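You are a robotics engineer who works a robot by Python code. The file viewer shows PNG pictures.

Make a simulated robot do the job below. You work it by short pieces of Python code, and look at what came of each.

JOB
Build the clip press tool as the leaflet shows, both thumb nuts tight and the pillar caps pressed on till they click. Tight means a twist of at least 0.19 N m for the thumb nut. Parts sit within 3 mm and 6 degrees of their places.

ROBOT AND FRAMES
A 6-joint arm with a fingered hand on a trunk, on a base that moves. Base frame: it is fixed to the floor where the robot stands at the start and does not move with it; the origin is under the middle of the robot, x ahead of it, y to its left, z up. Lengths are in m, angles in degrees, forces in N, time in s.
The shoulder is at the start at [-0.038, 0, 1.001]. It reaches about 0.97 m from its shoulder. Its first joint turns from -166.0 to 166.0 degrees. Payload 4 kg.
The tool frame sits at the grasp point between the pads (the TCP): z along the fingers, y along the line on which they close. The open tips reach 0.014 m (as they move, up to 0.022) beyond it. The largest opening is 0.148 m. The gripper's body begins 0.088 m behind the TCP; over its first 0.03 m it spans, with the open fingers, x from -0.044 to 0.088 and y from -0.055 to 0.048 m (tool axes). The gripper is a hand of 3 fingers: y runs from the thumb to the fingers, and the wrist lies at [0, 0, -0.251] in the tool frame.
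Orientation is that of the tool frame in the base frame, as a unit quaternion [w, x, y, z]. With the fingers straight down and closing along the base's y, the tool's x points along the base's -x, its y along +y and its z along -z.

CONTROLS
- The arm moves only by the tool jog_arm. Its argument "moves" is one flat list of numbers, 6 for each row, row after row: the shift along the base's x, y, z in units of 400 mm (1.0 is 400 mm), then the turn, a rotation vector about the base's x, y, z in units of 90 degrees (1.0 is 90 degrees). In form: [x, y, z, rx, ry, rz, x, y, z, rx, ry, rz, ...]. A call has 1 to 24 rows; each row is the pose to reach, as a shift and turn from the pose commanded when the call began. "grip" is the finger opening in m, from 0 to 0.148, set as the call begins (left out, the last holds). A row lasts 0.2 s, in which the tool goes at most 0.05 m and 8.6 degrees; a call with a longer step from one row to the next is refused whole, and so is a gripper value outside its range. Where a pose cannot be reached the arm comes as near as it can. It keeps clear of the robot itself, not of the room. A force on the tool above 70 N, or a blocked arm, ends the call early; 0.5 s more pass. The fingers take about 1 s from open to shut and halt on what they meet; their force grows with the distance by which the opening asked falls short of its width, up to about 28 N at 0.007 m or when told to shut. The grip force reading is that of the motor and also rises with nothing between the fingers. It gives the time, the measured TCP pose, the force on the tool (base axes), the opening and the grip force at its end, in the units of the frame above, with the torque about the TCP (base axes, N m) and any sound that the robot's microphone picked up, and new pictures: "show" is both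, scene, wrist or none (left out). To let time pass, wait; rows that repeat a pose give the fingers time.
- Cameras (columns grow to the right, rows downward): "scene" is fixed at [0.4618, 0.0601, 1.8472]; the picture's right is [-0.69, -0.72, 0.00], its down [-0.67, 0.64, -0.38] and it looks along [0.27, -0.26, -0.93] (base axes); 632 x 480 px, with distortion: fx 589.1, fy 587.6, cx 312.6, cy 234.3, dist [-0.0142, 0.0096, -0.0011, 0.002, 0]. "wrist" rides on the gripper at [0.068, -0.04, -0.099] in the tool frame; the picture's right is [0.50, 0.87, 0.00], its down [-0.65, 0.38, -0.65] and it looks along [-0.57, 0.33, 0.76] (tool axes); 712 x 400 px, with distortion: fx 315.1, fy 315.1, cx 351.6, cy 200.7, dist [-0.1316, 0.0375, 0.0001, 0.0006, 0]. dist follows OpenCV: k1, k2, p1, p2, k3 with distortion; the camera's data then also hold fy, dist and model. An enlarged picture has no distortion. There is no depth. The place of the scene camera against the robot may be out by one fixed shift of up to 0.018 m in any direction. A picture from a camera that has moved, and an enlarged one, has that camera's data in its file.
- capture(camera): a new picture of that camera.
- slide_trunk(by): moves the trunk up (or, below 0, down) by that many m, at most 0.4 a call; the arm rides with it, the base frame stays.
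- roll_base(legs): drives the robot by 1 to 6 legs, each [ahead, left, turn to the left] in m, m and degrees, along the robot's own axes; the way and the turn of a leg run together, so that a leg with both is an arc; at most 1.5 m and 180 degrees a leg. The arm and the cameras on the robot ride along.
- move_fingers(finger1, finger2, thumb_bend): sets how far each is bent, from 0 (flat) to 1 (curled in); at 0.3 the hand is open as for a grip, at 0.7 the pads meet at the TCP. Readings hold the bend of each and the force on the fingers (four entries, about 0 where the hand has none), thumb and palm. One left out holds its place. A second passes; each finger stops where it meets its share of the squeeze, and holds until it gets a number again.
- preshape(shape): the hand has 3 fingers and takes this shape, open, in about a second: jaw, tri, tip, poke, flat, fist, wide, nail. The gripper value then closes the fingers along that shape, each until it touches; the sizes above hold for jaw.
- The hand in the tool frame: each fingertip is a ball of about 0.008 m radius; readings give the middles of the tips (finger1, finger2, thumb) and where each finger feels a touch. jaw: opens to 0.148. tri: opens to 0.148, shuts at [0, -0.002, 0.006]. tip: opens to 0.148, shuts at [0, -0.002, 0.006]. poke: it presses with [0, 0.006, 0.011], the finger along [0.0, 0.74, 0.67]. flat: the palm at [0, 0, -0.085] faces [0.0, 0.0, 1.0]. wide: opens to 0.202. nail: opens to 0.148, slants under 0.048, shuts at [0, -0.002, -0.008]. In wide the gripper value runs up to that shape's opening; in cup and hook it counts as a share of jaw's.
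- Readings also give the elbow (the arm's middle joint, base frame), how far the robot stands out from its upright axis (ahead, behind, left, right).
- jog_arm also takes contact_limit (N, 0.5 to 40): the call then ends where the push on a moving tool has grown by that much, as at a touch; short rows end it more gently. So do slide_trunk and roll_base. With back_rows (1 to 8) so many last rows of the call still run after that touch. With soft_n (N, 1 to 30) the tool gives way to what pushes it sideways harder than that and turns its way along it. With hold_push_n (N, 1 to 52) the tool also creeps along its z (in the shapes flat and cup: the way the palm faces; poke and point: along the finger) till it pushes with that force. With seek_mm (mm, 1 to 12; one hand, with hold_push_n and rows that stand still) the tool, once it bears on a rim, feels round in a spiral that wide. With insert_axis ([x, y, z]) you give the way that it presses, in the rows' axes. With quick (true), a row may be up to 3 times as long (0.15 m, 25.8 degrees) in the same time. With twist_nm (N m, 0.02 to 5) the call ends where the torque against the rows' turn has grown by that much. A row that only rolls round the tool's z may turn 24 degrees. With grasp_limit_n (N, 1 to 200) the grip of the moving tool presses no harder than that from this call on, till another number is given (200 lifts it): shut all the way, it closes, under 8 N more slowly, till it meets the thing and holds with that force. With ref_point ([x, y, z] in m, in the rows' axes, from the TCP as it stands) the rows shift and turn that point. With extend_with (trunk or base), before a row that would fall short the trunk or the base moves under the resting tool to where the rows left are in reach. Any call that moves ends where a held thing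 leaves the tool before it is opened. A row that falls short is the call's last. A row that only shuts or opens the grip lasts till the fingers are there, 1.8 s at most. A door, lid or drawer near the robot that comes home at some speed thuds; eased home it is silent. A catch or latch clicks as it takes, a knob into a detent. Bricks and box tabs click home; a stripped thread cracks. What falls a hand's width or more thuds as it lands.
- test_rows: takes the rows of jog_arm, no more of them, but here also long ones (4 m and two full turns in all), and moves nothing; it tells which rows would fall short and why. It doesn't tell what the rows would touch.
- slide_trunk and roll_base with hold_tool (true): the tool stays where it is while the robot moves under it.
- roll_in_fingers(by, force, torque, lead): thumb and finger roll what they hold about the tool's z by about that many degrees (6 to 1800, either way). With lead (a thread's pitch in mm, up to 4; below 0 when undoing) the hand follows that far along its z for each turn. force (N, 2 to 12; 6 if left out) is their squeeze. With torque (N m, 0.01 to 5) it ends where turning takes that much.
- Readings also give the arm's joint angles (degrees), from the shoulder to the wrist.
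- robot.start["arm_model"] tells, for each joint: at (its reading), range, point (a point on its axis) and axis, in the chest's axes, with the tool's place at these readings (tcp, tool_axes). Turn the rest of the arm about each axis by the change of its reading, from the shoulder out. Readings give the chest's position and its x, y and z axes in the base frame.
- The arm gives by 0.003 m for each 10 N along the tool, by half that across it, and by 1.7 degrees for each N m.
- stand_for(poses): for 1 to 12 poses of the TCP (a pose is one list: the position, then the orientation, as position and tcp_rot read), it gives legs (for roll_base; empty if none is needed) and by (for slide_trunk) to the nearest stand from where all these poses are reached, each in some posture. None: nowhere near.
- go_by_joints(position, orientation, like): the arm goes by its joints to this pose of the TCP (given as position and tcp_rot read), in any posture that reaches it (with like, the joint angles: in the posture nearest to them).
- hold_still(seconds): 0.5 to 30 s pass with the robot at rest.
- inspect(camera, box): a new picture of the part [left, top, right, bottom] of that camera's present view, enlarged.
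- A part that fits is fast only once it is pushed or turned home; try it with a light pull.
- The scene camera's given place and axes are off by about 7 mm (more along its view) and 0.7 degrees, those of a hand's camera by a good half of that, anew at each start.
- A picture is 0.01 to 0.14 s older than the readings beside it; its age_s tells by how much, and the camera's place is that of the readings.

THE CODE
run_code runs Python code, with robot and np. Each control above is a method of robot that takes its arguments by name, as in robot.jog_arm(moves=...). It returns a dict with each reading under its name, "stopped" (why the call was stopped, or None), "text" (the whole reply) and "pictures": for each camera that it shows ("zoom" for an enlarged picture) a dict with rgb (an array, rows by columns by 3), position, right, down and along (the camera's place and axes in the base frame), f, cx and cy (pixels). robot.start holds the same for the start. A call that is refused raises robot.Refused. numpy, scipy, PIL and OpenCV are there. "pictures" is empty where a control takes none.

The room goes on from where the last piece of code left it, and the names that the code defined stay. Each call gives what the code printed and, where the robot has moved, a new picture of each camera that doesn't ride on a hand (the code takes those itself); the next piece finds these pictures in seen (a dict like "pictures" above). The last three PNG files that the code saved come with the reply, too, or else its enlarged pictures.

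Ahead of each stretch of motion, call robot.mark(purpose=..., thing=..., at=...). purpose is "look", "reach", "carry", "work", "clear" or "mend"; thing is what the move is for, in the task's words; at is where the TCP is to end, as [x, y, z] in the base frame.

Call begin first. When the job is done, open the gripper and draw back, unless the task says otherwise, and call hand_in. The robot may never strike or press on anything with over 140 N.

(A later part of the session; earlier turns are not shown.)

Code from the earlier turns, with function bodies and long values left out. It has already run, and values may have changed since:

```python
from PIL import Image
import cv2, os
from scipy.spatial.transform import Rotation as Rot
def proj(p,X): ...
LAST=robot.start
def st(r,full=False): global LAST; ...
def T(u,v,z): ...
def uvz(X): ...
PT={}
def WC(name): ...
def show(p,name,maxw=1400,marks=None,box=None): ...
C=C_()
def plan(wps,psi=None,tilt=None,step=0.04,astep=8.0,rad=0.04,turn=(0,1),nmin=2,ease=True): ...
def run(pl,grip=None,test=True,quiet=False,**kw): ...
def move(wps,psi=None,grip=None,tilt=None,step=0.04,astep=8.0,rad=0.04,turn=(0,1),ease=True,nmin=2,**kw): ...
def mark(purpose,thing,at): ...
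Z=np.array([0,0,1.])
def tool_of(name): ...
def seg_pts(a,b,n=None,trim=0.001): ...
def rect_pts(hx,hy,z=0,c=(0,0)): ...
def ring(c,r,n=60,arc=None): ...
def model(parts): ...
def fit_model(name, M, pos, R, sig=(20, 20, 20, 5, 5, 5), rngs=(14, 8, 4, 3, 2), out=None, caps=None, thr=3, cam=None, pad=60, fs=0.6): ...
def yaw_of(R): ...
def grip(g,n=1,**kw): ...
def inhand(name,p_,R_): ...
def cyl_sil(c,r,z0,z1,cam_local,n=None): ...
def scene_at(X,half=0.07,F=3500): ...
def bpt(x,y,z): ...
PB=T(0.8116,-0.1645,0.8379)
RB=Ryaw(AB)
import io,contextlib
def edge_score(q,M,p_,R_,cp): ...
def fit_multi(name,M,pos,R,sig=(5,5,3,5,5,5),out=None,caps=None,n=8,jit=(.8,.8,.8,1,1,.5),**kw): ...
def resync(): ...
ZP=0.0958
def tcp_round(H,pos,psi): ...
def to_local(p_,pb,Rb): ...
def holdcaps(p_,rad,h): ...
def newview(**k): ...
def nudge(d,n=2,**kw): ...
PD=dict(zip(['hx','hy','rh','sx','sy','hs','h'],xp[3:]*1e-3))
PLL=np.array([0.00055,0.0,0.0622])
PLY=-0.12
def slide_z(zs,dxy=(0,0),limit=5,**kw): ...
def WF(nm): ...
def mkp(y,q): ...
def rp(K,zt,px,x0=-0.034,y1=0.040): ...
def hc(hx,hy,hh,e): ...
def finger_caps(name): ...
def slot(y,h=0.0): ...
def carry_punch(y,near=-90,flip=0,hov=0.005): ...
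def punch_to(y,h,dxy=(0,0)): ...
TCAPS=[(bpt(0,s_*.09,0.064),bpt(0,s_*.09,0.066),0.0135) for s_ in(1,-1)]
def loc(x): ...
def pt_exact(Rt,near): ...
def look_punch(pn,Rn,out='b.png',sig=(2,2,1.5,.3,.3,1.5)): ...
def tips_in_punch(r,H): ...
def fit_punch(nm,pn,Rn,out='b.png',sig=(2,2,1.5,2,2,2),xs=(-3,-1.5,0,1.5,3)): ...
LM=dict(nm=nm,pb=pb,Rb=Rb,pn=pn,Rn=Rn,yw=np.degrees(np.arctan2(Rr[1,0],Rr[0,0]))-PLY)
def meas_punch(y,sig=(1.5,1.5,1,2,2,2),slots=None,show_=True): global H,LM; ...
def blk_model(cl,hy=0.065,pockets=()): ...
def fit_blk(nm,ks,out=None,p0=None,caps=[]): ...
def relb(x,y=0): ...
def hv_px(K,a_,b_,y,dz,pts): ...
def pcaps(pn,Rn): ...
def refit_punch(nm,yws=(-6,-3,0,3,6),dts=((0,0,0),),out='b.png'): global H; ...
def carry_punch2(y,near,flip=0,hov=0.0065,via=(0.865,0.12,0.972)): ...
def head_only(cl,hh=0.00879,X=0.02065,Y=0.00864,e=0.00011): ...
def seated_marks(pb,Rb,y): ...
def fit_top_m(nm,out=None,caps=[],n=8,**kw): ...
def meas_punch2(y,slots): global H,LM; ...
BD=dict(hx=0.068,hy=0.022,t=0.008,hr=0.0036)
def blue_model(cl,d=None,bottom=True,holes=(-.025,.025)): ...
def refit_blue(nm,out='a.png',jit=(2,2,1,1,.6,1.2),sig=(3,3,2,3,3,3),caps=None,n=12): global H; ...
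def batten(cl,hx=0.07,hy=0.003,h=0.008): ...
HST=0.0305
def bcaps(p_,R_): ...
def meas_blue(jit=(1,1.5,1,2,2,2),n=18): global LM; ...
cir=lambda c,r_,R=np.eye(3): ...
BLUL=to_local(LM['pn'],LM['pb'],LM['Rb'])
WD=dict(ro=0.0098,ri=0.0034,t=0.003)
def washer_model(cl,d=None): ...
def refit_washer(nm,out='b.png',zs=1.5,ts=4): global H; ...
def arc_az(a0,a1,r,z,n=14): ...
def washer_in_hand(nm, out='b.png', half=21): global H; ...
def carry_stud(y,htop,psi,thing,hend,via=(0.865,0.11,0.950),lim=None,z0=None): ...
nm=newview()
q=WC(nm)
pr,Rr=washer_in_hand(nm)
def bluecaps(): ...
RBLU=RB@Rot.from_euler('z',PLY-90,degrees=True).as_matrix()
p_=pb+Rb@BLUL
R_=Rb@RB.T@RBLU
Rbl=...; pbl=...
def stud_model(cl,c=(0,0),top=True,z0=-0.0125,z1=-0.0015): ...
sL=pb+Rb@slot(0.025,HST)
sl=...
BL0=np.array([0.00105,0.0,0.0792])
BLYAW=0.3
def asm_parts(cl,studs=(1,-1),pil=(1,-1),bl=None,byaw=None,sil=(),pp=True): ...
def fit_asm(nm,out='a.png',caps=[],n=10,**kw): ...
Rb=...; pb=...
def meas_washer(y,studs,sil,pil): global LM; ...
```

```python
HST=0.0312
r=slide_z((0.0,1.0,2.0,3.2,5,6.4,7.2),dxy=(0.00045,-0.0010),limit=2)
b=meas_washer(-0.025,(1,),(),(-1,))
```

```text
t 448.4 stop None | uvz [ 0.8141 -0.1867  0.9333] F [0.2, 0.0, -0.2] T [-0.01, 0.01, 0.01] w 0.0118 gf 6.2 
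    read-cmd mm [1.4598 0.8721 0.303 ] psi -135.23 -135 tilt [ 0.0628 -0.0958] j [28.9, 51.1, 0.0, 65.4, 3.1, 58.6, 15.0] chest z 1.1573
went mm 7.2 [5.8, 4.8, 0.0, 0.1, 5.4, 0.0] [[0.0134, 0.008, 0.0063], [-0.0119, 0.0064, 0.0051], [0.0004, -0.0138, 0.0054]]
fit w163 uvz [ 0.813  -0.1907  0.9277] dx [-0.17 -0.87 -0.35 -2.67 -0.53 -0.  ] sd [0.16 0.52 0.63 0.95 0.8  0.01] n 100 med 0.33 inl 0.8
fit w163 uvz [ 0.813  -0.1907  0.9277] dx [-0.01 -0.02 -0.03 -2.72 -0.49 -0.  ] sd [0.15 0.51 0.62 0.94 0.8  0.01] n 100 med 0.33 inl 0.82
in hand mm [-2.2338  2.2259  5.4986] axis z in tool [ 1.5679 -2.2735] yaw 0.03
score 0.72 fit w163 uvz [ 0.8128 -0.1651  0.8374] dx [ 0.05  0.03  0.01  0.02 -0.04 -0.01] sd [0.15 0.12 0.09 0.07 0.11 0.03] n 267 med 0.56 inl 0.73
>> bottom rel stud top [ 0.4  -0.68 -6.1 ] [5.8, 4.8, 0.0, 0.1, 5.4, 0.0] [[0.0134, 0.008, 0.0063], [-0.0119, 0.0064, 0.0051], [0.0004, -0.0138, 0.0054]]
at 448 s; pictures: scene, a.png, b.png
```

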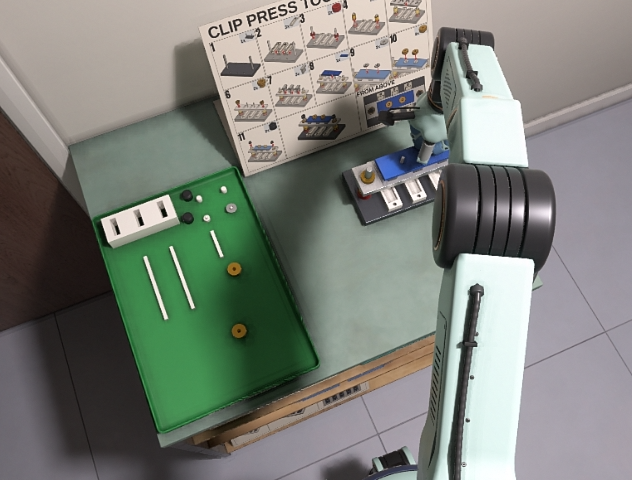

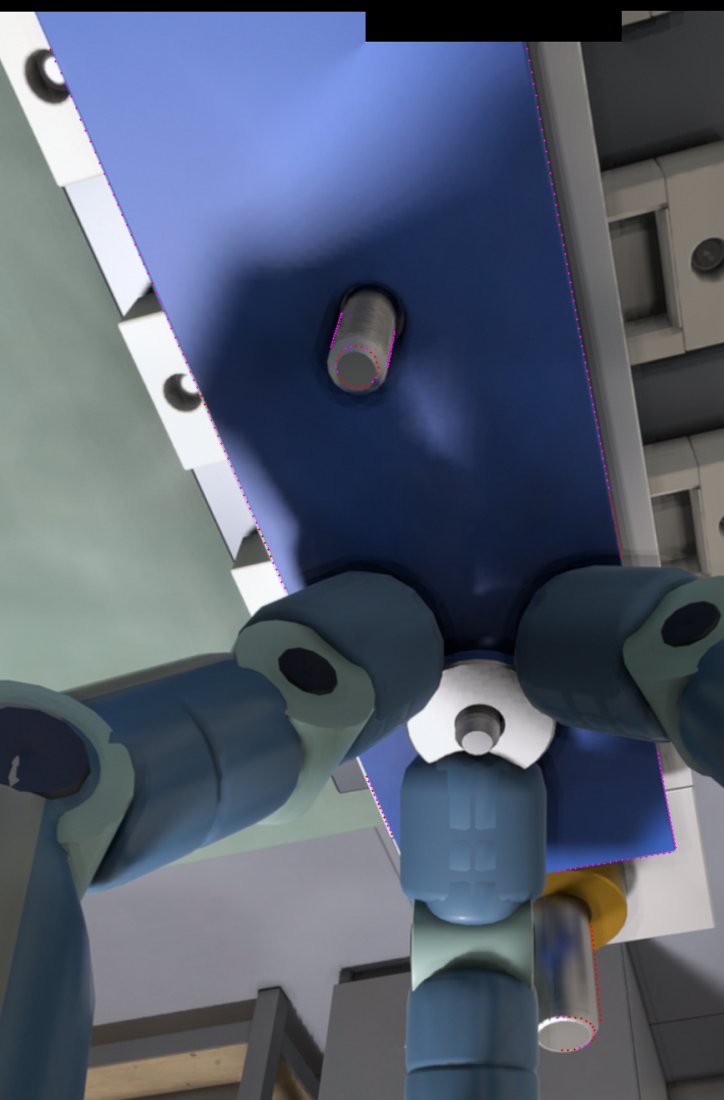

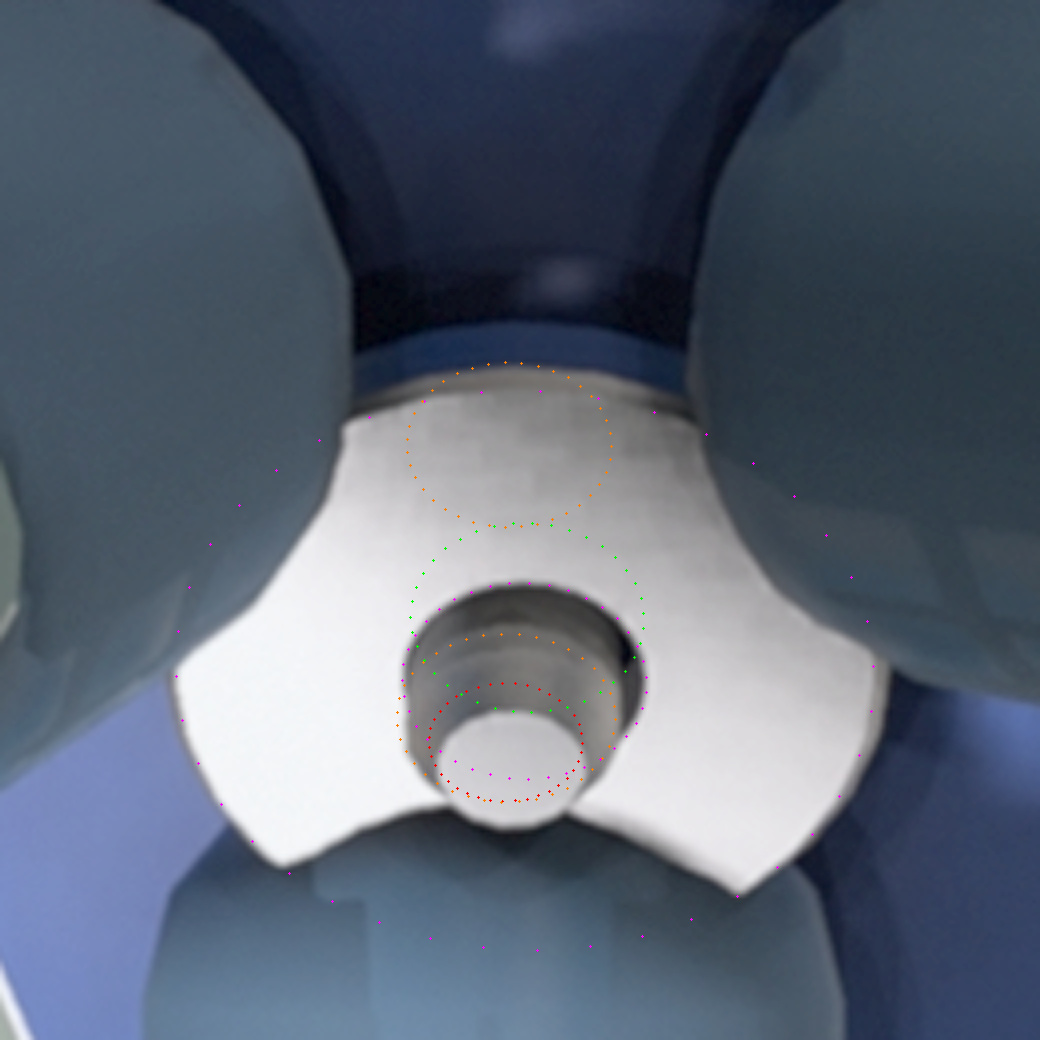

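```python
resync(); p0=uvz(C.p); mark('clear','washer',C.p+0.03*Z)
r=grip(0.030,grasp_limit_n=20)
nm=newview(); q=WC(nm); pb,Rb=fit_asm(nm,studs=(1,-1),pil=(-1,),pp=False)
wt=pb+Rb@slot(-0.025,0.020); c=proj(q,wt)[0]; show(q,'b.png',marks={'w':cir(wt,0.0097),'s':cir(pb+Rb@slot(-0.025,HST),0.002)},box=(c[0]-300,c[1]-250,c[0]+300,c[1]+300))
```

```text
t 449.3 stop None | uvz [ 0.8141 -0.1867  0.9333] F [0.0, 0.4, -0.4] T [0.02, -0.02, -0.01] w 0.03 gf 0.0 
    tips [[0.0197, 0.0109, 0.006], [-0.0204, 0.0111, 0.0059], [-0.0001, -0.0238, 0.0054]] ff [0.0, 0.1, 0.0, 0.0, 0.0] touch None
score 0.69 fit w164 uvz [ 0.8129 -0.1652  0.8374] dx [ 0.05  0.02  0.01  0.01 -0.04 -0.01] sd [0.14 0.12 0.09 0.07 0.1  0.03] n 328 med 0.6 inl 0.7
at 449 s; pictures: scene, a.png, b.png
```

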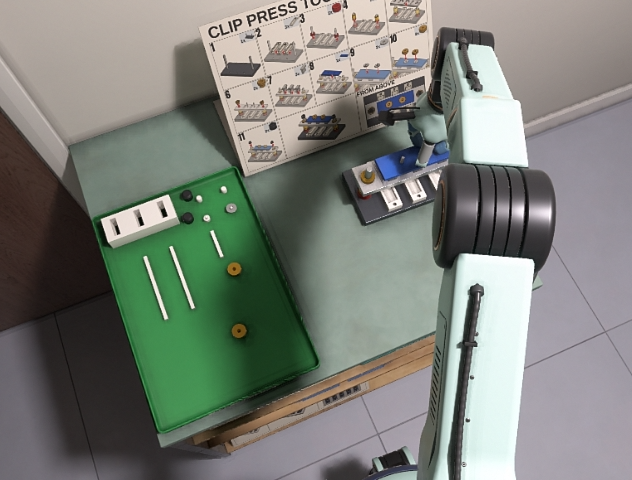

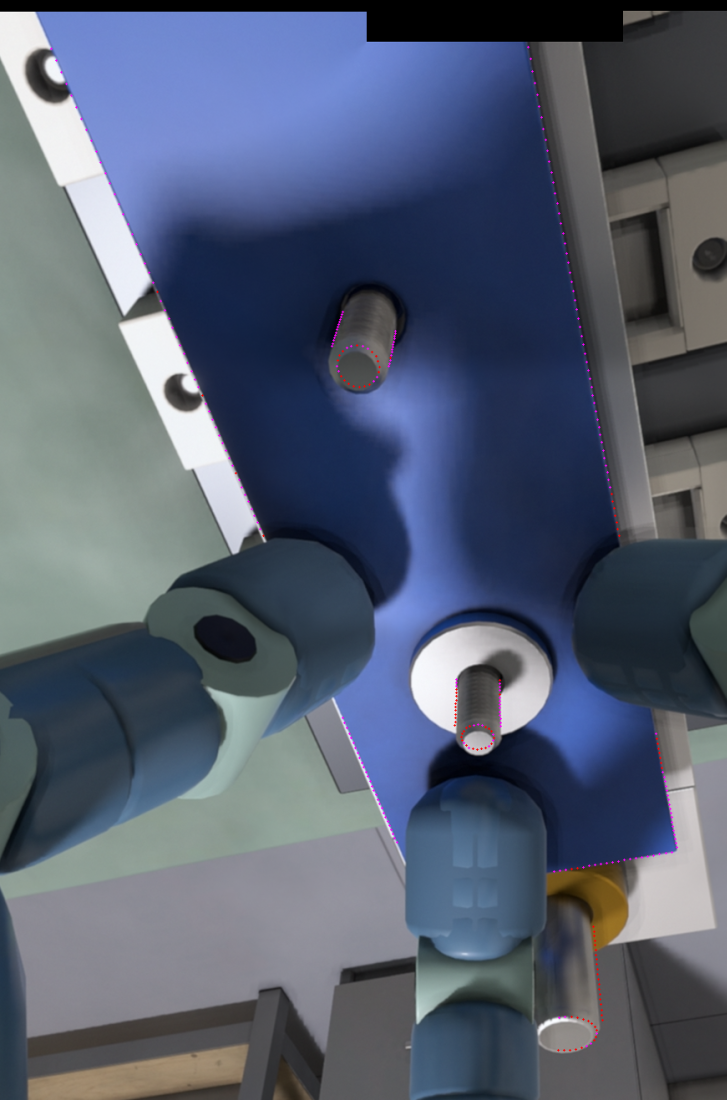

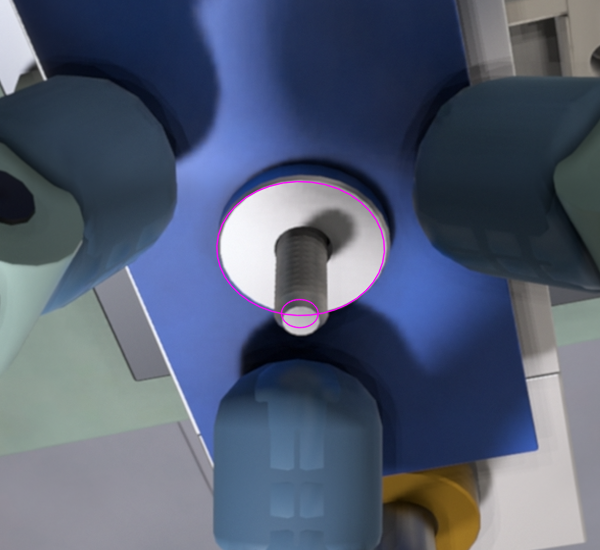

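```python
def sc_asm(nm,**kw):
    q=WF(nm); M=model(asm_parts(RB.T@(q['position']-PB),**kw))
    with contextlib.redirect_stdout(io.StringIO()): p_,R_=fit_model(nm,M,pb,Rb,sig=(2,2,2,.15,.15,.2),rngs=(6,4,3,2))
    return edge_score(q,M,p_,R_,finger_caps(nm)),p_,R_
PLL0=PLL.copy(); res=[]
for hs in (0.0312,0.032,0.0325,0.033):
  for dx in (0,-0.0003,0.0003):
    for by in (-0.0004,0.0004):
        HST=hs; PLL=PLL0+np.array([dx,0,0]); s_,p_,R_=sc_asm(nm,studs=(1,-1),pil=(-1,),pp=False,bl=BL0+np.array([dx,by,0])); res.append((round(s_,3),hs,dx,by))
print(sorted(res,reverse=True)[:8]); PLL=PLL0.copy()
```

```text
[(0.772, 0.0325, 0.0003, -0.0004), (0.762, 0.033, 0.0003, -0.0004), (0.753, 0.0325, 0.0003, 0.0004), (0.751, 0.032, 0.0003, 0.0004), (0.737, 0.0325, -0.0003, -0.0004), (0.733, 0.0325, 0, -0.0004), (0.73, 0.033, -0.0003, -0.0004), (0.727, 0.0312, 0.0003, -0.0004)]
at 449 s; pictures: none, as the robot has not moved
```

```python
HST=0.0323; PLL=PLL0+np.array([0.0003,0,0]); BL0=np.array([0.00135,-0.0003,0.0792])
gW=PT['w2n']+T(-0.0003,-0.0017,0); gW[2]=0.8400; gh=gW+0.024*Z; gg=uvz(gh); mark('reach','washer',gW); p0=uvz(C.p)
r=move([T(p0[0],p0[1],0.965),T(p0[0]+0.008,-0.03,0.965),T(0.86,0.09,0.935),T(gg[0],gg[1],0.892),gh],psi=-160,tilt=np.zeros(3),rad=[0.012,0.04,0.05,0.02],grip=0.029,turn=(0.2,0.85)); print(r['fingertips'])
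nm=newview(); q=WC(nm); cl=q['position']-PT['w2n']
pr,Rr=fit_multi(nm,washer_model(cl),np.r_[gW[:2],0.8355],np.eye(3),sig=(3,3,2,.1,.1,.01),out='b.png',jit=(1.5,1.5,0,0,0,0),n=10); inhand(nm,pr,Rr); c=proj(q,pr)[0]; show(q,'a.png',box=(c[0]-450,c[1]-350,c[0]+450,c[1]+450))
```

```text
t 452.4 stop None | uvz [0.881  0.1683 0.8636] F [0.0, 0.1, -0.8] T [-0.01, -0.01, 0.0] w 0.0292 gf 0.1 
    read-cmd mm [-2.4609 -0.2771 -0.4   ] psi -159.9 -160.0 tilt [-0.0817  0.2141] j [-4.1, 55.5, 0.0, 68.0, -0.6, 51.2, 74.5] chest z 1.1573
[[0.0195, 0.012, 0.0053], [-0.0204, 0.0111, 0.0059], [0.0001, -0.0233, 0.0065]]
score 0.88 fit w165 uvz [0.8842 0.1698 0.8352] dx [ 0.01  0.01  0.02 -0.   -0.    0.  ] sd [0.16 0.18 0.39 0.1  0.1  0.01] n 124 med 0.2 inl 0.95
in hand mm [ 2.9896 -0.1901 29.2034] axis z in tool [-0.1273 -0.0536] yaw -1.69
at 452 s; pictures: scene, b.png, a.png
```

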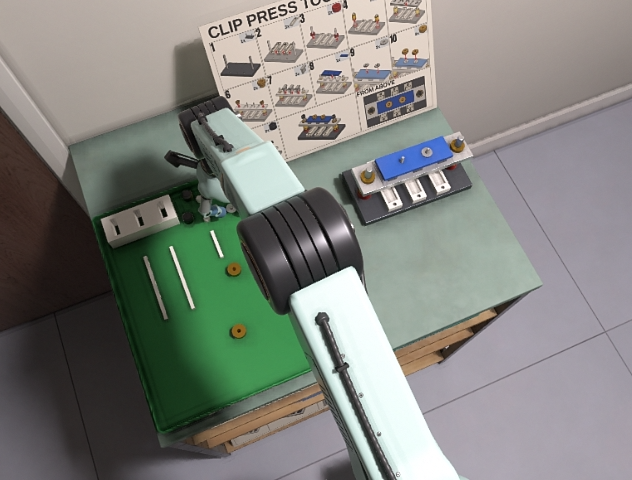

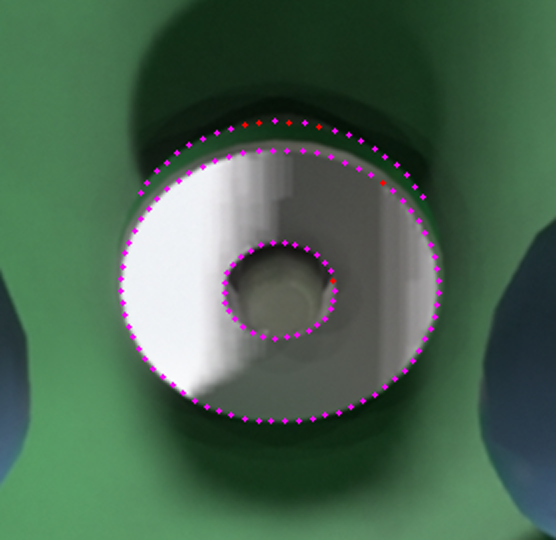

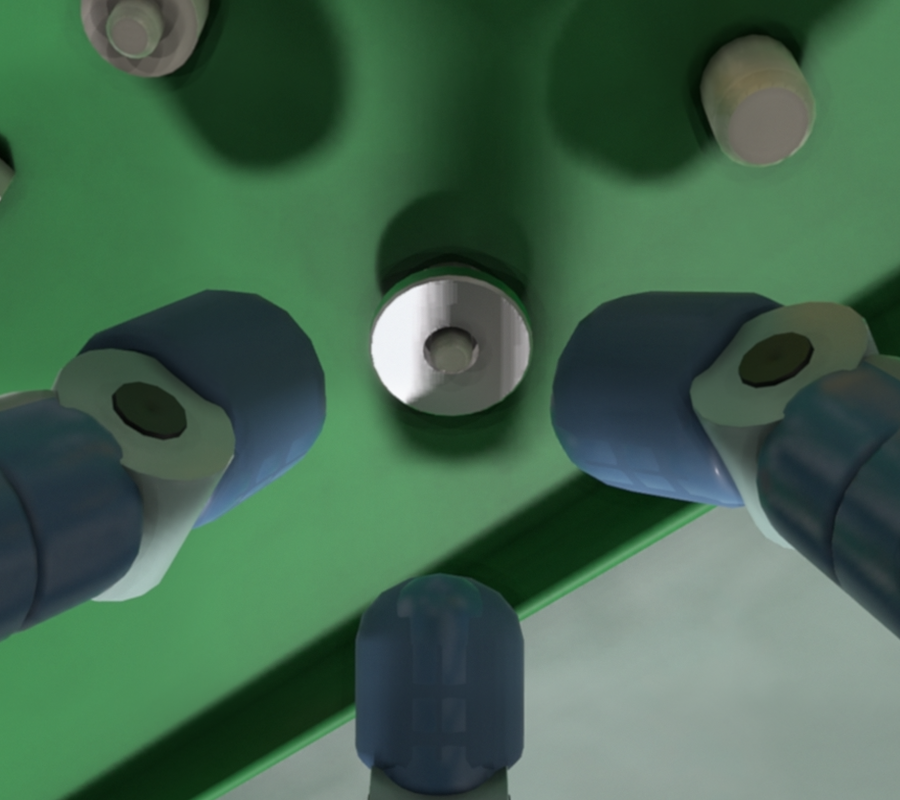

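```python
P,R=tool_of(nm); d=(pr-P)*np.array([1,1,0]); a=C.p.copy(); print(uvz(d)*1000)
r=run([(a+d*f-z*1e-3*Z,C.psi,C.tilt) for f,z in ((0.6,2),(0.95,7),(1,12),(1,17),(1,21),(1,23),(1,24),(1,25),(1,26),(1,27))],contact_limit=2.5); print(r['fingertips'],r['finger forces'],r.get('touch'))
nm=newview(); P,R=tool_of(nm); H=(np.array([0,0,0.0046]),R.T); pr,Rr=refit_washer(nm,ts=.2)
if np.linalg.norm(H[0][:2])<0.0025 and 0.0035<H[0][2]<0.006:
    resync(); r=grip(0.0,n=3,grasp_limit_n=6)
    nm=newview(); pr,Rr=washer_in_hand(nm,out='a.png')
```

```text
[ 2.6746  1.203  -0.    ]
t 455.0 stop stopped in row 10: the force on the tool changed by as much as was asked; the commanded pose now lies on the row's line, as far along as the tool got | uvz [0.8852 0.1688 0.8382] F [-0.4, -0.6, 0.3] T [-0.01, 0.01, -0.02] w 0.03 gf 0.0 
    stopped in row 10: the force on the tool changed by as much as was asked; the commanded pose now lies on the row's line, as far along as the tool got
[[0.0199, 0.0109, 0.0056], [-0.0204, 0.0111, 0.0059], [0.0001, -0.0233, 0.0065]] [0.2, 0.0, 0.0, 0.0, 0.3, 0.0] None
score 0.84 fit w166 uvz [0.8842 0.169  0.8347] dx [0.03 0.02 0.05 0.03 0.04 0.  ] sd [0.22 0.22 0.38 0.19 0.19 0.01] n 124 med 0.3 inl 0.89
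in hand mm [-1.3991 -0.7998  3.9162] axis z in tool [-1.0372 -0.8272] yaw -1.57
t 456.1 stop None | uvz [0.8852 0.1691 0.8384] F [0.6, 1.8, 1.5] T [0.01, -0.01, -0.01] w 0.0153 gf 4.5 
    tips [[0.013, 0.0067, 0.0059], [-0.0146, 0.0087, 0.0053], [-0.0003, -0.0148, 0.0065]] ff [3.6, 3.7, 0.1, 0.0, 5.5] touch [[0.0072, 0.0046, 0.0062], [-0.009, 0.006, 0.0056], [-0.0007, -0.011, 0.0087]]
fit w167 uvz [0.8847 0.1685 0.8349] dx [ 0.43 -0.77 -0.01 -1.56  1.8   0.  ] sd [0.35 0.4  0.62 0.89 0.81 0.01] n 100 med 0.39 inl 0.71
fit w167 uvz [0.8842 0.1681 0.8346] dx [-0.41 -0.44 -0.28 -0.49 -0.59 -0.  ] sd [0.41 0.45 0.73 0.78 0.8  0.01] n 100 med 0.37 inl 0.86
in hand mm [-1.7968  0.34    4.2034] axis z in tool [-0.3834 -0.6648] yaw -0.0
at 456 s; pictures: scene, b.png, a.png
```

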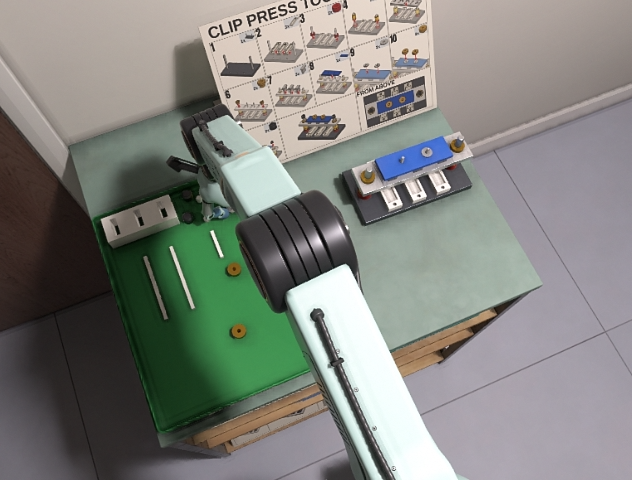

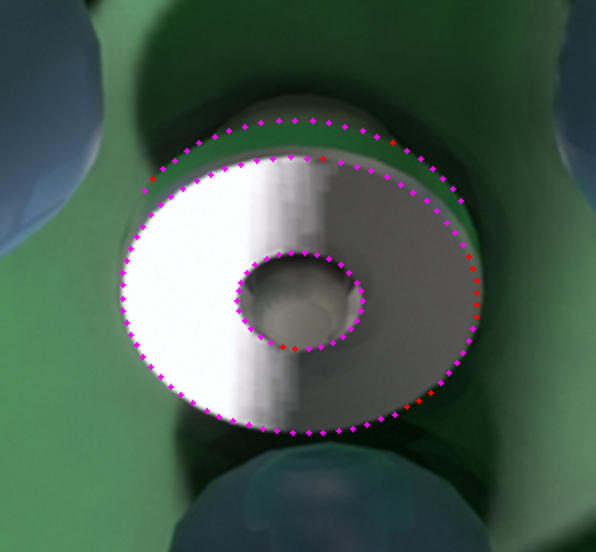

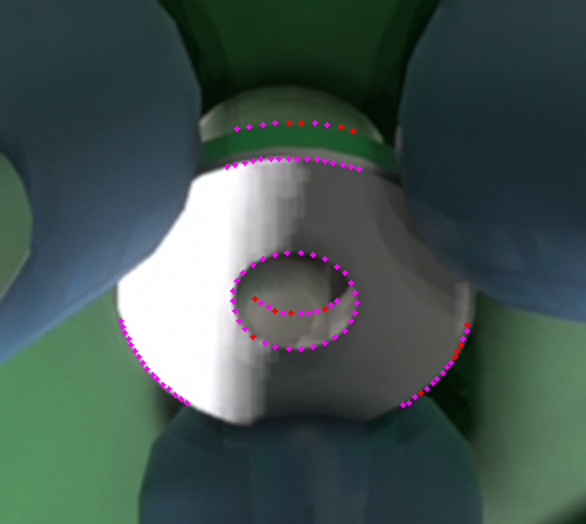

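```python
def carry_stud(y,htop,psi,thing,hend,via=(0.862,0.085,0.952),lift=(0.4,2,6,12)):
    g=tcp_round(H,bpt(*slot(y,htop)),psi); mark('carry',thing,tcp_round(H,bpt(*slot(y,hend)),psi)); u_,v_,z_=uvz(g); p0=uvz(C.p); a=C.p.copy()
    zt=max(0.963,z_+0.012); pre=[(a+z*1e-3*Z,C.psi,C.tilt) for z in lift]
    C.p=pre[-1][0].copy()
    pl=plan([T(p0[0],p0[1]-0.003,0.888),T(*via),T(u_+0.003,-0.035,zt),T(u_,v_,zt-0.002),g+0.002*Z],psi,np.zeros(3),rad=[0.02,0.06,0.04,0.012],step=0.04,turn=(0.1,0.85))
    C.p=a; pl=pre+pl+[(g,psi,np.zeros(3))]
    print([uvz(p[0]).round(3).tolist() for p in pl]); return run(pl)
r=carry_stud(0.025,HST+0.003+0.0048,-160,'washer',HST-0.003); print(r['fingertips'],r['finger forces'])
b=meas_washer(0.025,(-1,),(),(-1,)); show(WC(LM['nm']),'c.png')
```

```text
[[0.885, 0.169, 0.839], [0.885, 0.169, 0.84], [0.885, 0.169, 0.844], [0.885, 0.169, 0.85], [0.885, 0.167, 0.87], [0.88, 0.148, 0.902], [0.871, 0.117, 0.926], [0.861, 0.084, 0.944], [0.848, 0.048, 0.955], [0.835, 0.011, 0.959], [0.823, -0.027, 0.962], [0.817, -0.066, 0.962], [0.816, -0.105, 0.962], [0.815, -0.136, 0.958], [0.815, -0.139, 0.946], [0.815, -0.139, 0.944]]
t 459.8 stop None | uvz [ 0.8142 -0.1389  0.9449] F [0.0, 0.1, -0.1] T [0.02, 0.0, -0.02] w 0.0153 gf 6.1 
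    read-cmd mm [-0.4476 -0.3206  0.4966] psi -159.9 -160 tilt [0.0253 0.255 ] j [24.9, 46.8, 0.0, 71.7, 2.7, 56.6, 43.8] chest z 1.1573
[[0.013, 0.0067, 0.0059], [-0.0137, 0.0094, 0.0044], [-0.0003, -0.0148, 0.0065]] [5.0, 5.2, 0.1, 0.0, 5.5, 0.0]
fit w168 uvz [ 0.8136 -0.1401  0.9399] dx [ 0.56 -0.55 -0.53 -0.5   0.62  0.  ] sd [0.49 0.53 0.87 0.79 0.91 0.01] n 100 med 0.33 inl 0.89
fit w168 uvz [ 0.8135 -0.1402  0.9399] dx [-0.02 -0.03 -0.05 -0.46  0.73  0.  ] sd [0.48 0.53 0.86 0.79 0.91 0.01] n 100 med 0.34 inl 0.89
in hand mm [-1.4898  1.0778  4.7852] axis z in tool [ 0.8441 -0.1787] yaw 0.0
score 0.74 fit w168 uvz [ 0.8123 -0.1654  0.8369] dx [ 0.03  0.1   0.06  0.06 -0.   -0.02] sd [0.16 0.13 0.11 0.07 0.1  0.04] n 301 med 0.3 inl 0.75
>> bottom rel stud top [-0.39  0.46  5.44] [5.0, 5.2, 0.1, 0.0, 5.5, 0.0] [[0.013, 0.0067, 0.0059], [-0.0137, 0.0094, 0.0044], [-0.0003, -0.0148, 0.0065]]
at 460 s; pictures: scene, a.png, b.png, c.png
```

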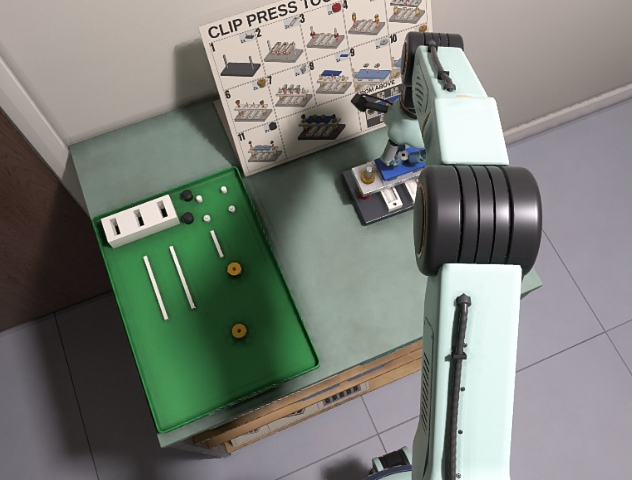

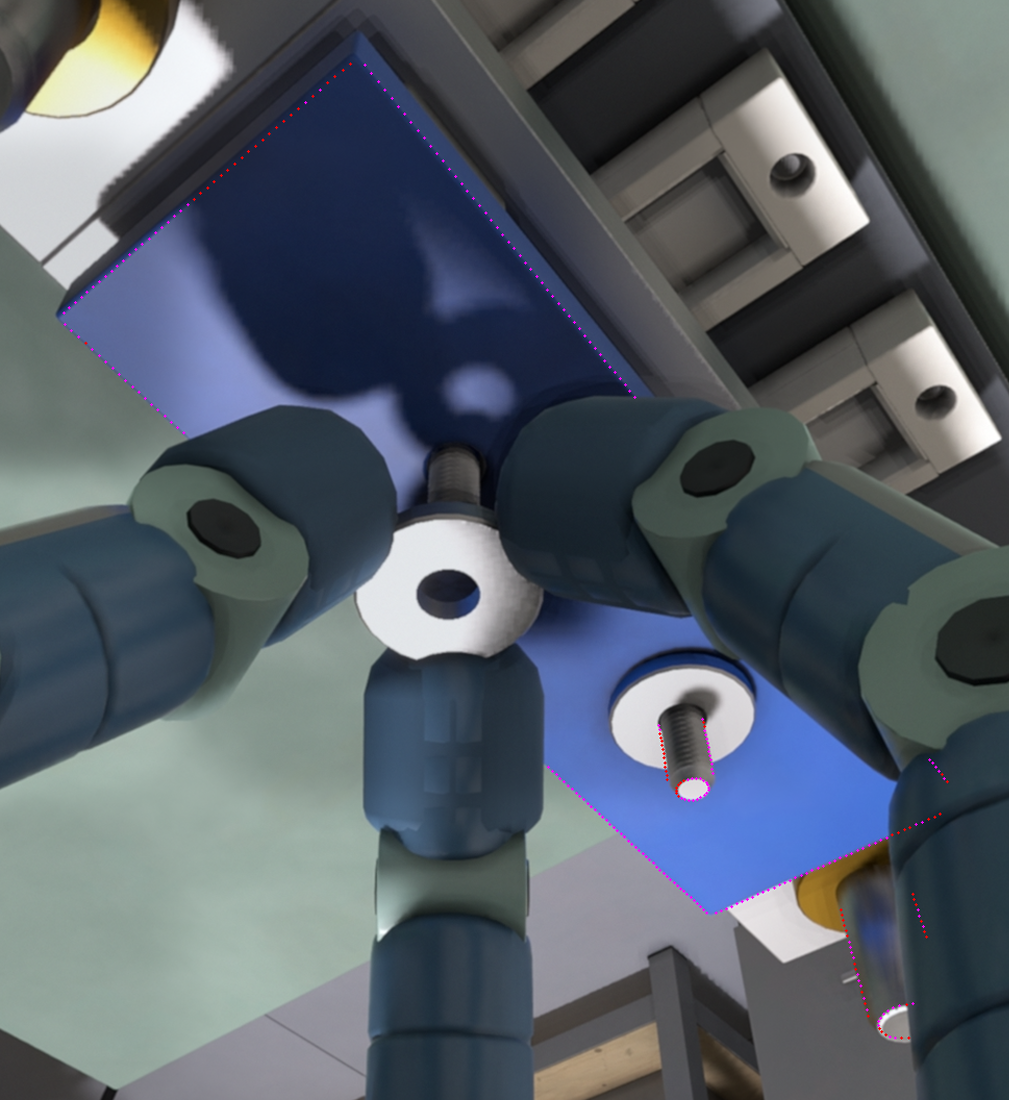

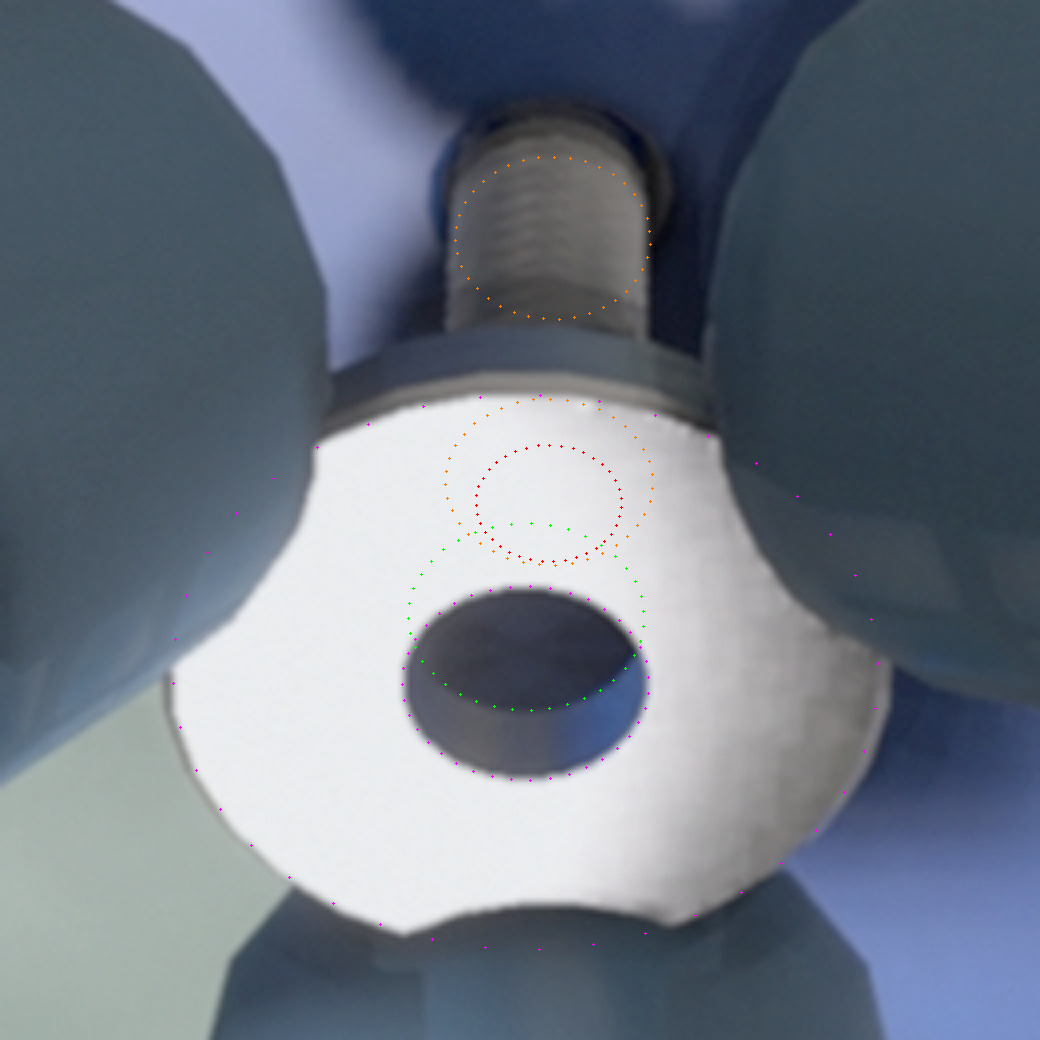

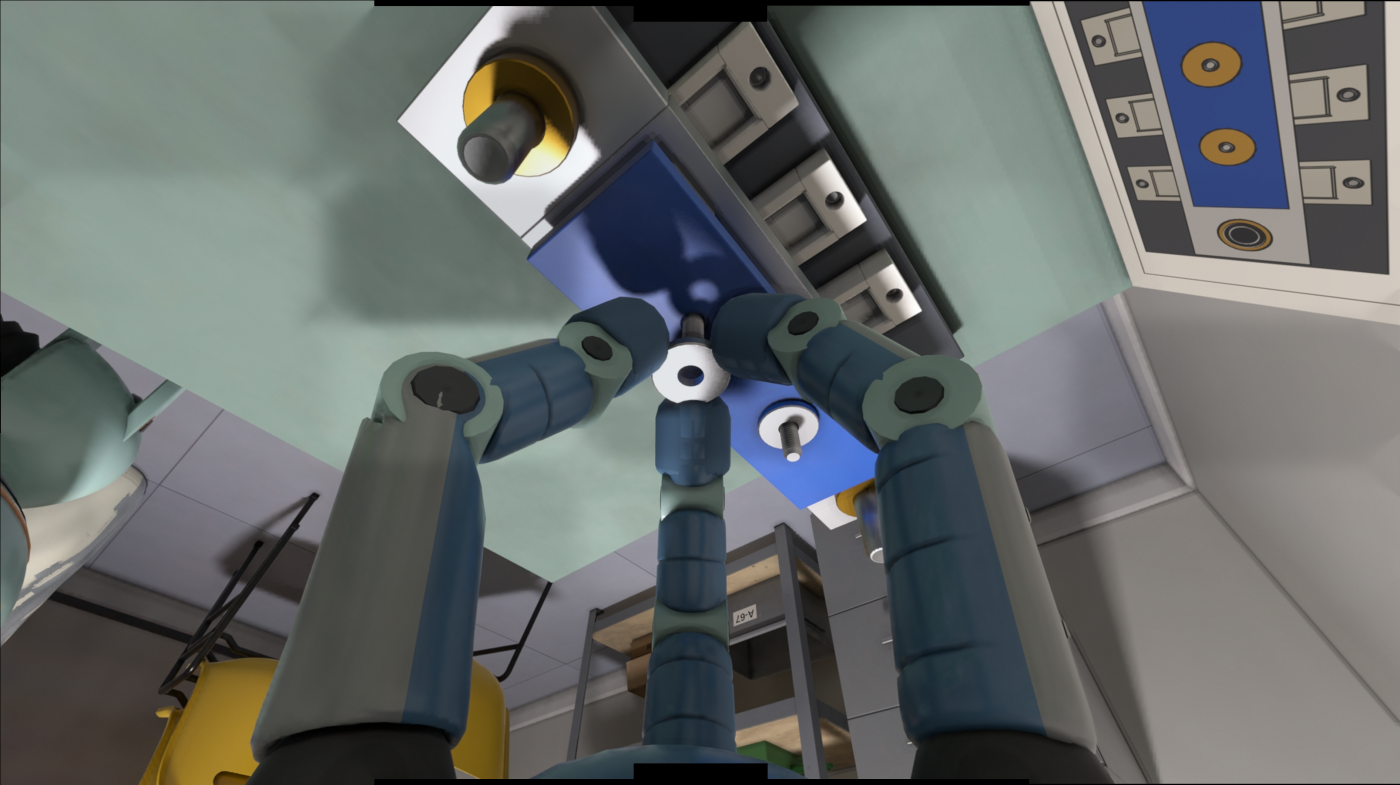

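```python
r=slide_z((1.5,3.5,5,6.2,7.5,9.5,11.2,12.0),dxy=(0.0002,-0.0004),limit=2)
b=meas_washer(0.025,(-1,),(),(1,-1))
```

```text
t 461.7 stop None | uvz [ 0.8137 -0.1401  0.9334] F [0.5, -0.3, 0.0] T [0.02, 0.03, -0.03] w 0.0157 gf 5.8 
    read-cmd mm [-1.1425 -1.0854  0.9966] psi -159.9 -160 tilt [-0.0409  0.107 ] j [24.9, 47.8, 0.0, 72.0, 2.7, 55.4, 43.7] chest z 1.1573
went mm 12.0 [4.7, 5.3, 0.0, 0.1, 5.9, 0.0] [[0.013, 0.0067, 0.0059], [-0.0141, 0.0089, 0.0053], [-0.0003, -0.0148, 0.0065]]
fit w169 uvz [ 0.8138 -0.1402  0.9292] dx [ 0.38  0.71  1.15 -1.14 -0.91 -0.  ] sd [0.4  0.45 0.72 0.87 0.74 0.01] n 100 med 0.32 inl 0.83
fit w169 uvz [ 0.8139 -0.1401  0.9294] dx [ 0.1   0.1   0.17 -0.96 -1.   -0.  ] sd [0.4  0.45 0.71 0.89 0.74 0.01] n 100 med 0.36 inl 0.81
in hand mm [-0.7668  0.4687  3.4674] axis z in tool [-0.6097 -1.2405] yaw -0.01
score 0.63 fit w169 uvz [ 0.8127 -0.1653  0.8368] dx [ 0.02  0.11  0.05  0.08 -0.   -0.03] sd [0.14 0.11 0.09 0.06 0.09 0.04] n 350 med 0.43 inl 0.64
>> bottom rel stud top [-0.3   0.53 -5.04] [4.7, 5.3, 0.0, 0.1, 5.9, 0.0] [[0.013, 0.0067, 0.0059], [-0.0141, 0.0089, 0.0053], [-0.0003, -0.0148, 0.0065]]
at 462 s; pictures: scene, a.png, b.png
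```

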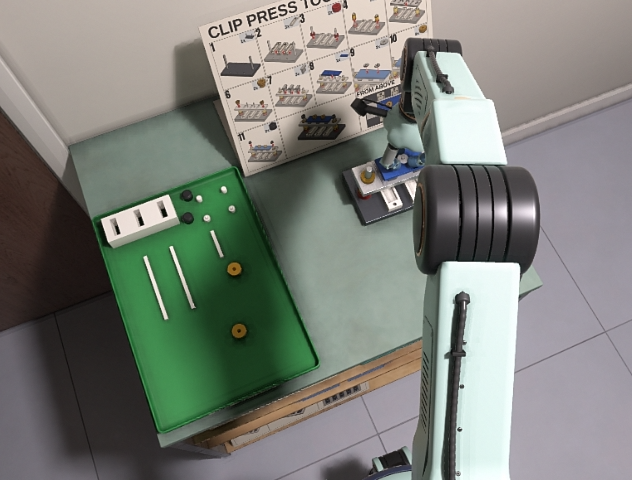

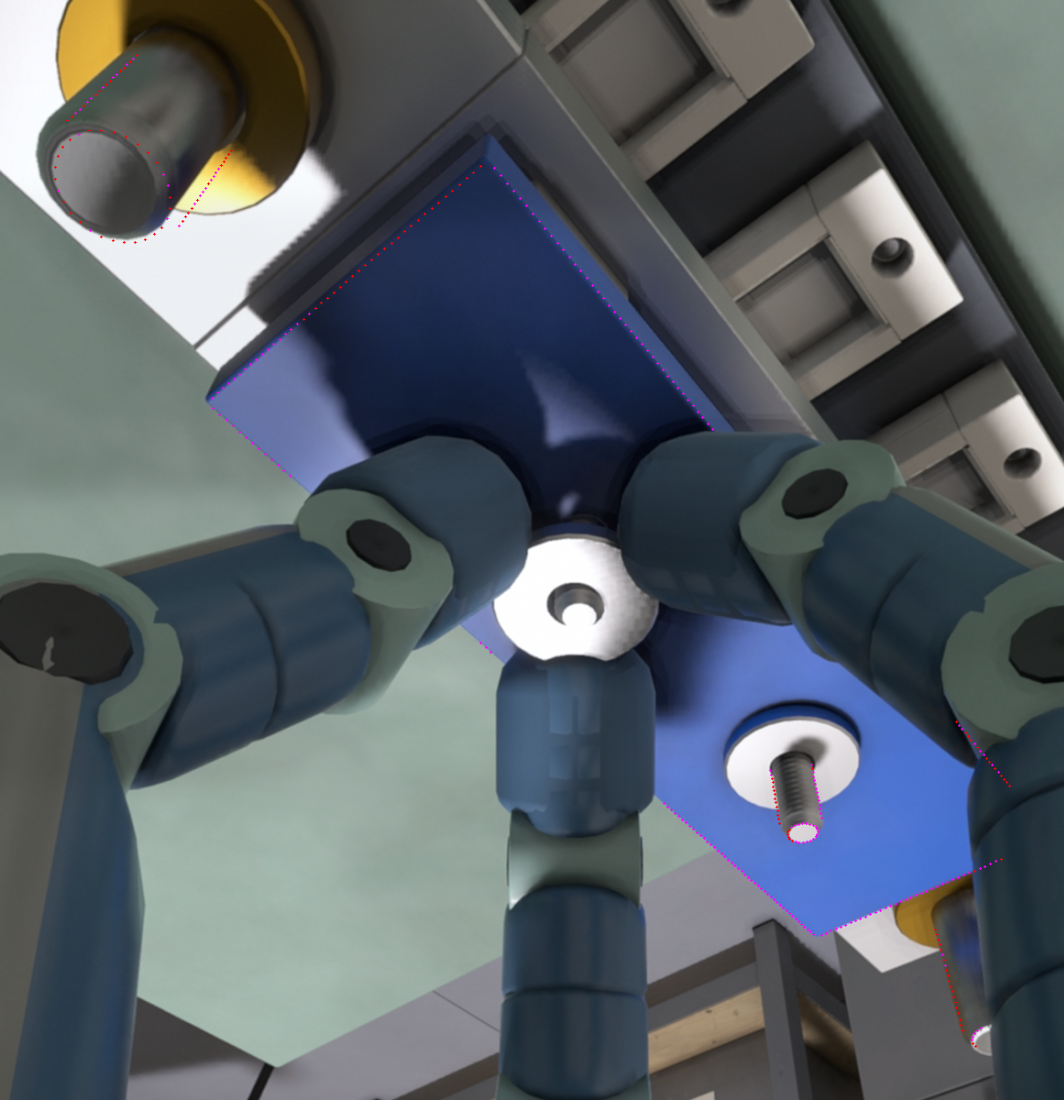

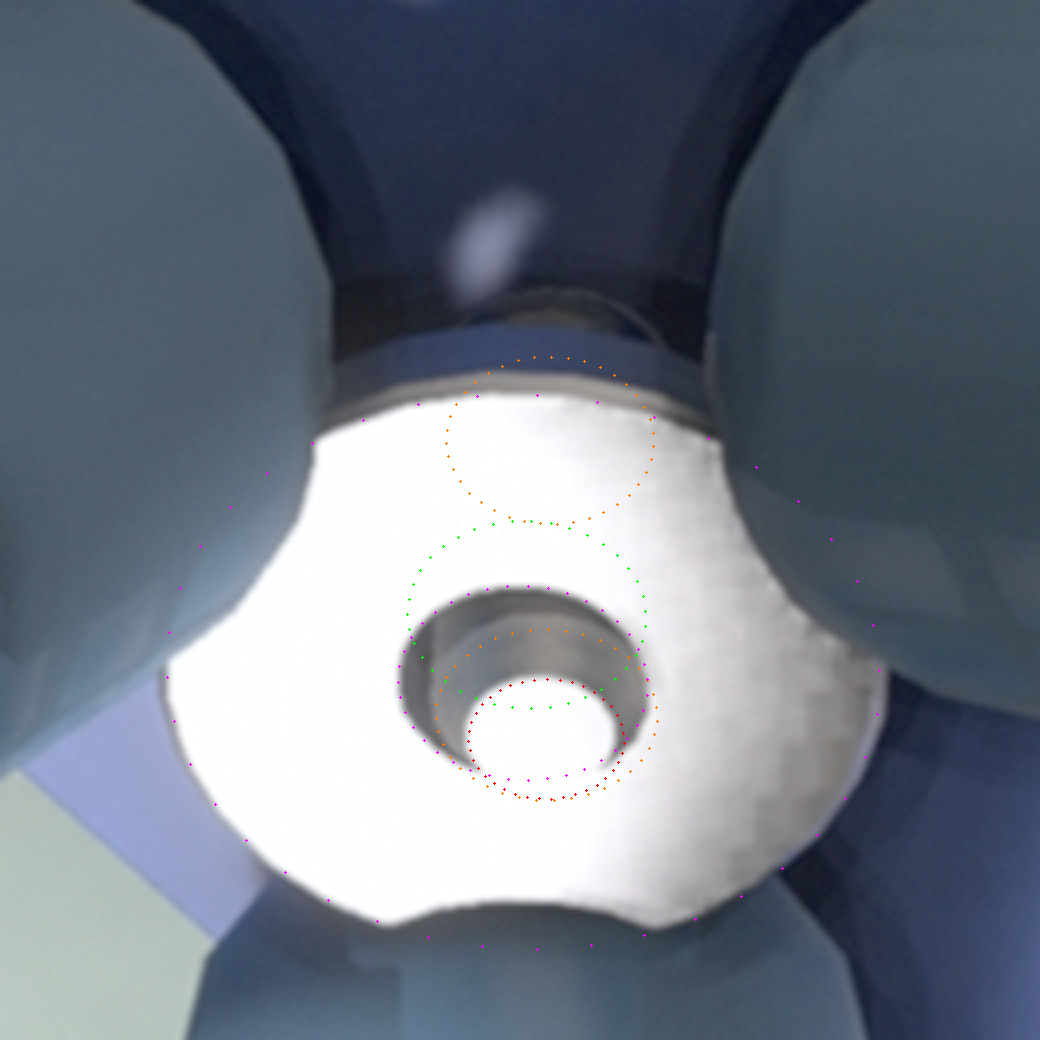

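```python
resync(); mark('clear','washer',C['p'] if isinstance(C,dict) else C.p)
r=grip(0.030,grasp_limit_n=20); st(r)
print(C)
```

```text
t 462.7 stop None | uvz [ 0.8137 -0.1401  0.9335] F [0.0, 0.7, -0.5] T [0.01, -0.02, 0.0] w 0.0294 gf 0.0 
    tips [[0.0206, 0.0106, 0.0061], [-0.0207, 0.0107, 0.0058], [0.0004, -0.0233, 0.006]] ff [0.0, 0.1, 0.0, 0.0, 0.1] touch None
t 462.7 stop None | uvz [ 0.8137 -0.1401  0.9335] F [0.0, 0.7, -0.5] T [0.01, -0.02, 0.0] w 0.0294 gf 0.0 
<C_ object at 0x7fb7c6640ad0>
at 463 s; pictures: scene
```

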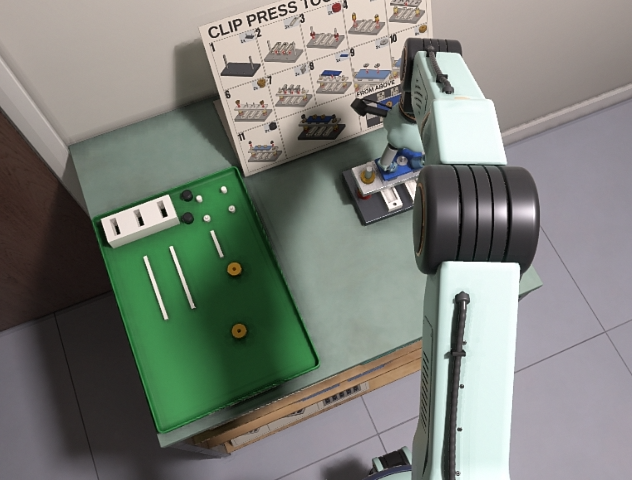

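```python
nm=newview(); q=WC(nm)
c=proj(q,bpt(*slot(0.025,0.02)))[0]
show(q,'a.png',box=(c[0]-350,c[1]-300,c[0]+350,c[1]+250))
z=robot.inspect(camera='scene',box=[200,245,280,350])['pictures']['zoom']; Image.fromarray(z['rgb']).save('b.png')
print(z['rgb'].shape)
print({k:uvz(v) for k,v in PT.items() if 'nut' in k or 'cap' in k})
```

```text
(479, 632, 3)
{'nut1': array([0.7622, 0.2046, 0.8386]), 'nut2': array([0.6524, 0.236 , 0.8386]), 'cap1': array([0.9377, 0.2365, 0.8417]), 'cap2': array([0.8925, 0.25  , 0.8417]), 'cap1n': array([0.9407, 0.2389, 0.8417]), 'cap2n': array([0.8959, 0.2517, 0.8417])}
at 463 s; pictures: a.png, b.png
```

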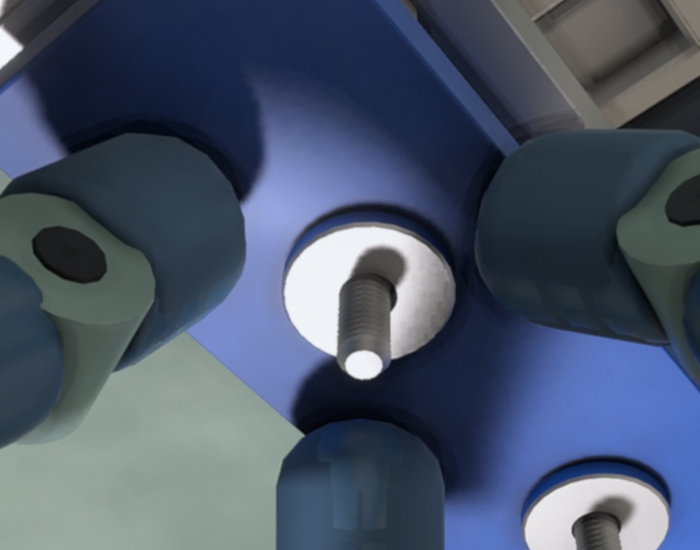

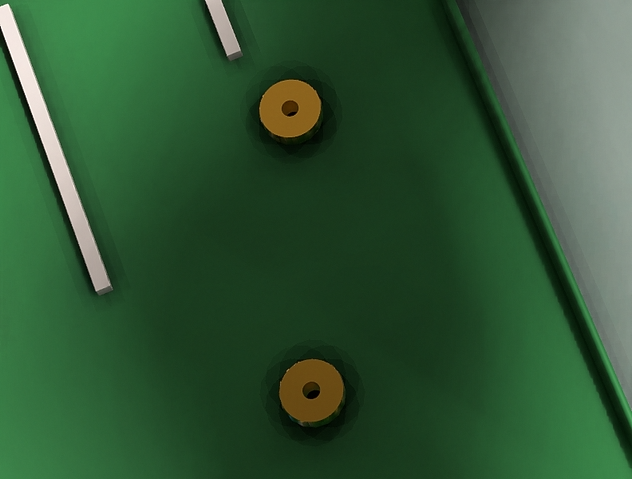

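```python
import os
print(sorted(os.listdir('.'))[:100])
qs={}
for k,(u,v) in (('nut1',(0.765,0.206)),('nut2',(0.655,0.238))):
    q=scene_at(T(u,v,0.8386),0.07); qs[k]=q
    c=proj(q,T(u,v,0.8386))[0]; print(k,c,q['rgb'].shape)
    show(q,'a.png' if k=='nut1' else 'b.png',box=(c[0]-120,c[1]-120,c[0]+120,c[1]+120))
```

```text
['.link', '.mark', '.new', '.shown', 'SM.pkl', 'a.png', 'b.png', 'c.png', 'fit.png', 'now.json', 'pics', 'printed.txt', 'w0.png', 'w1.png', 'w1b.png']
nut1 [301.0036 233.7731] (459, 598, 3)
nut2 [302.1796 241.0239] (478, 600, 3)
at 463 s; pictures: a.png, b.png
```

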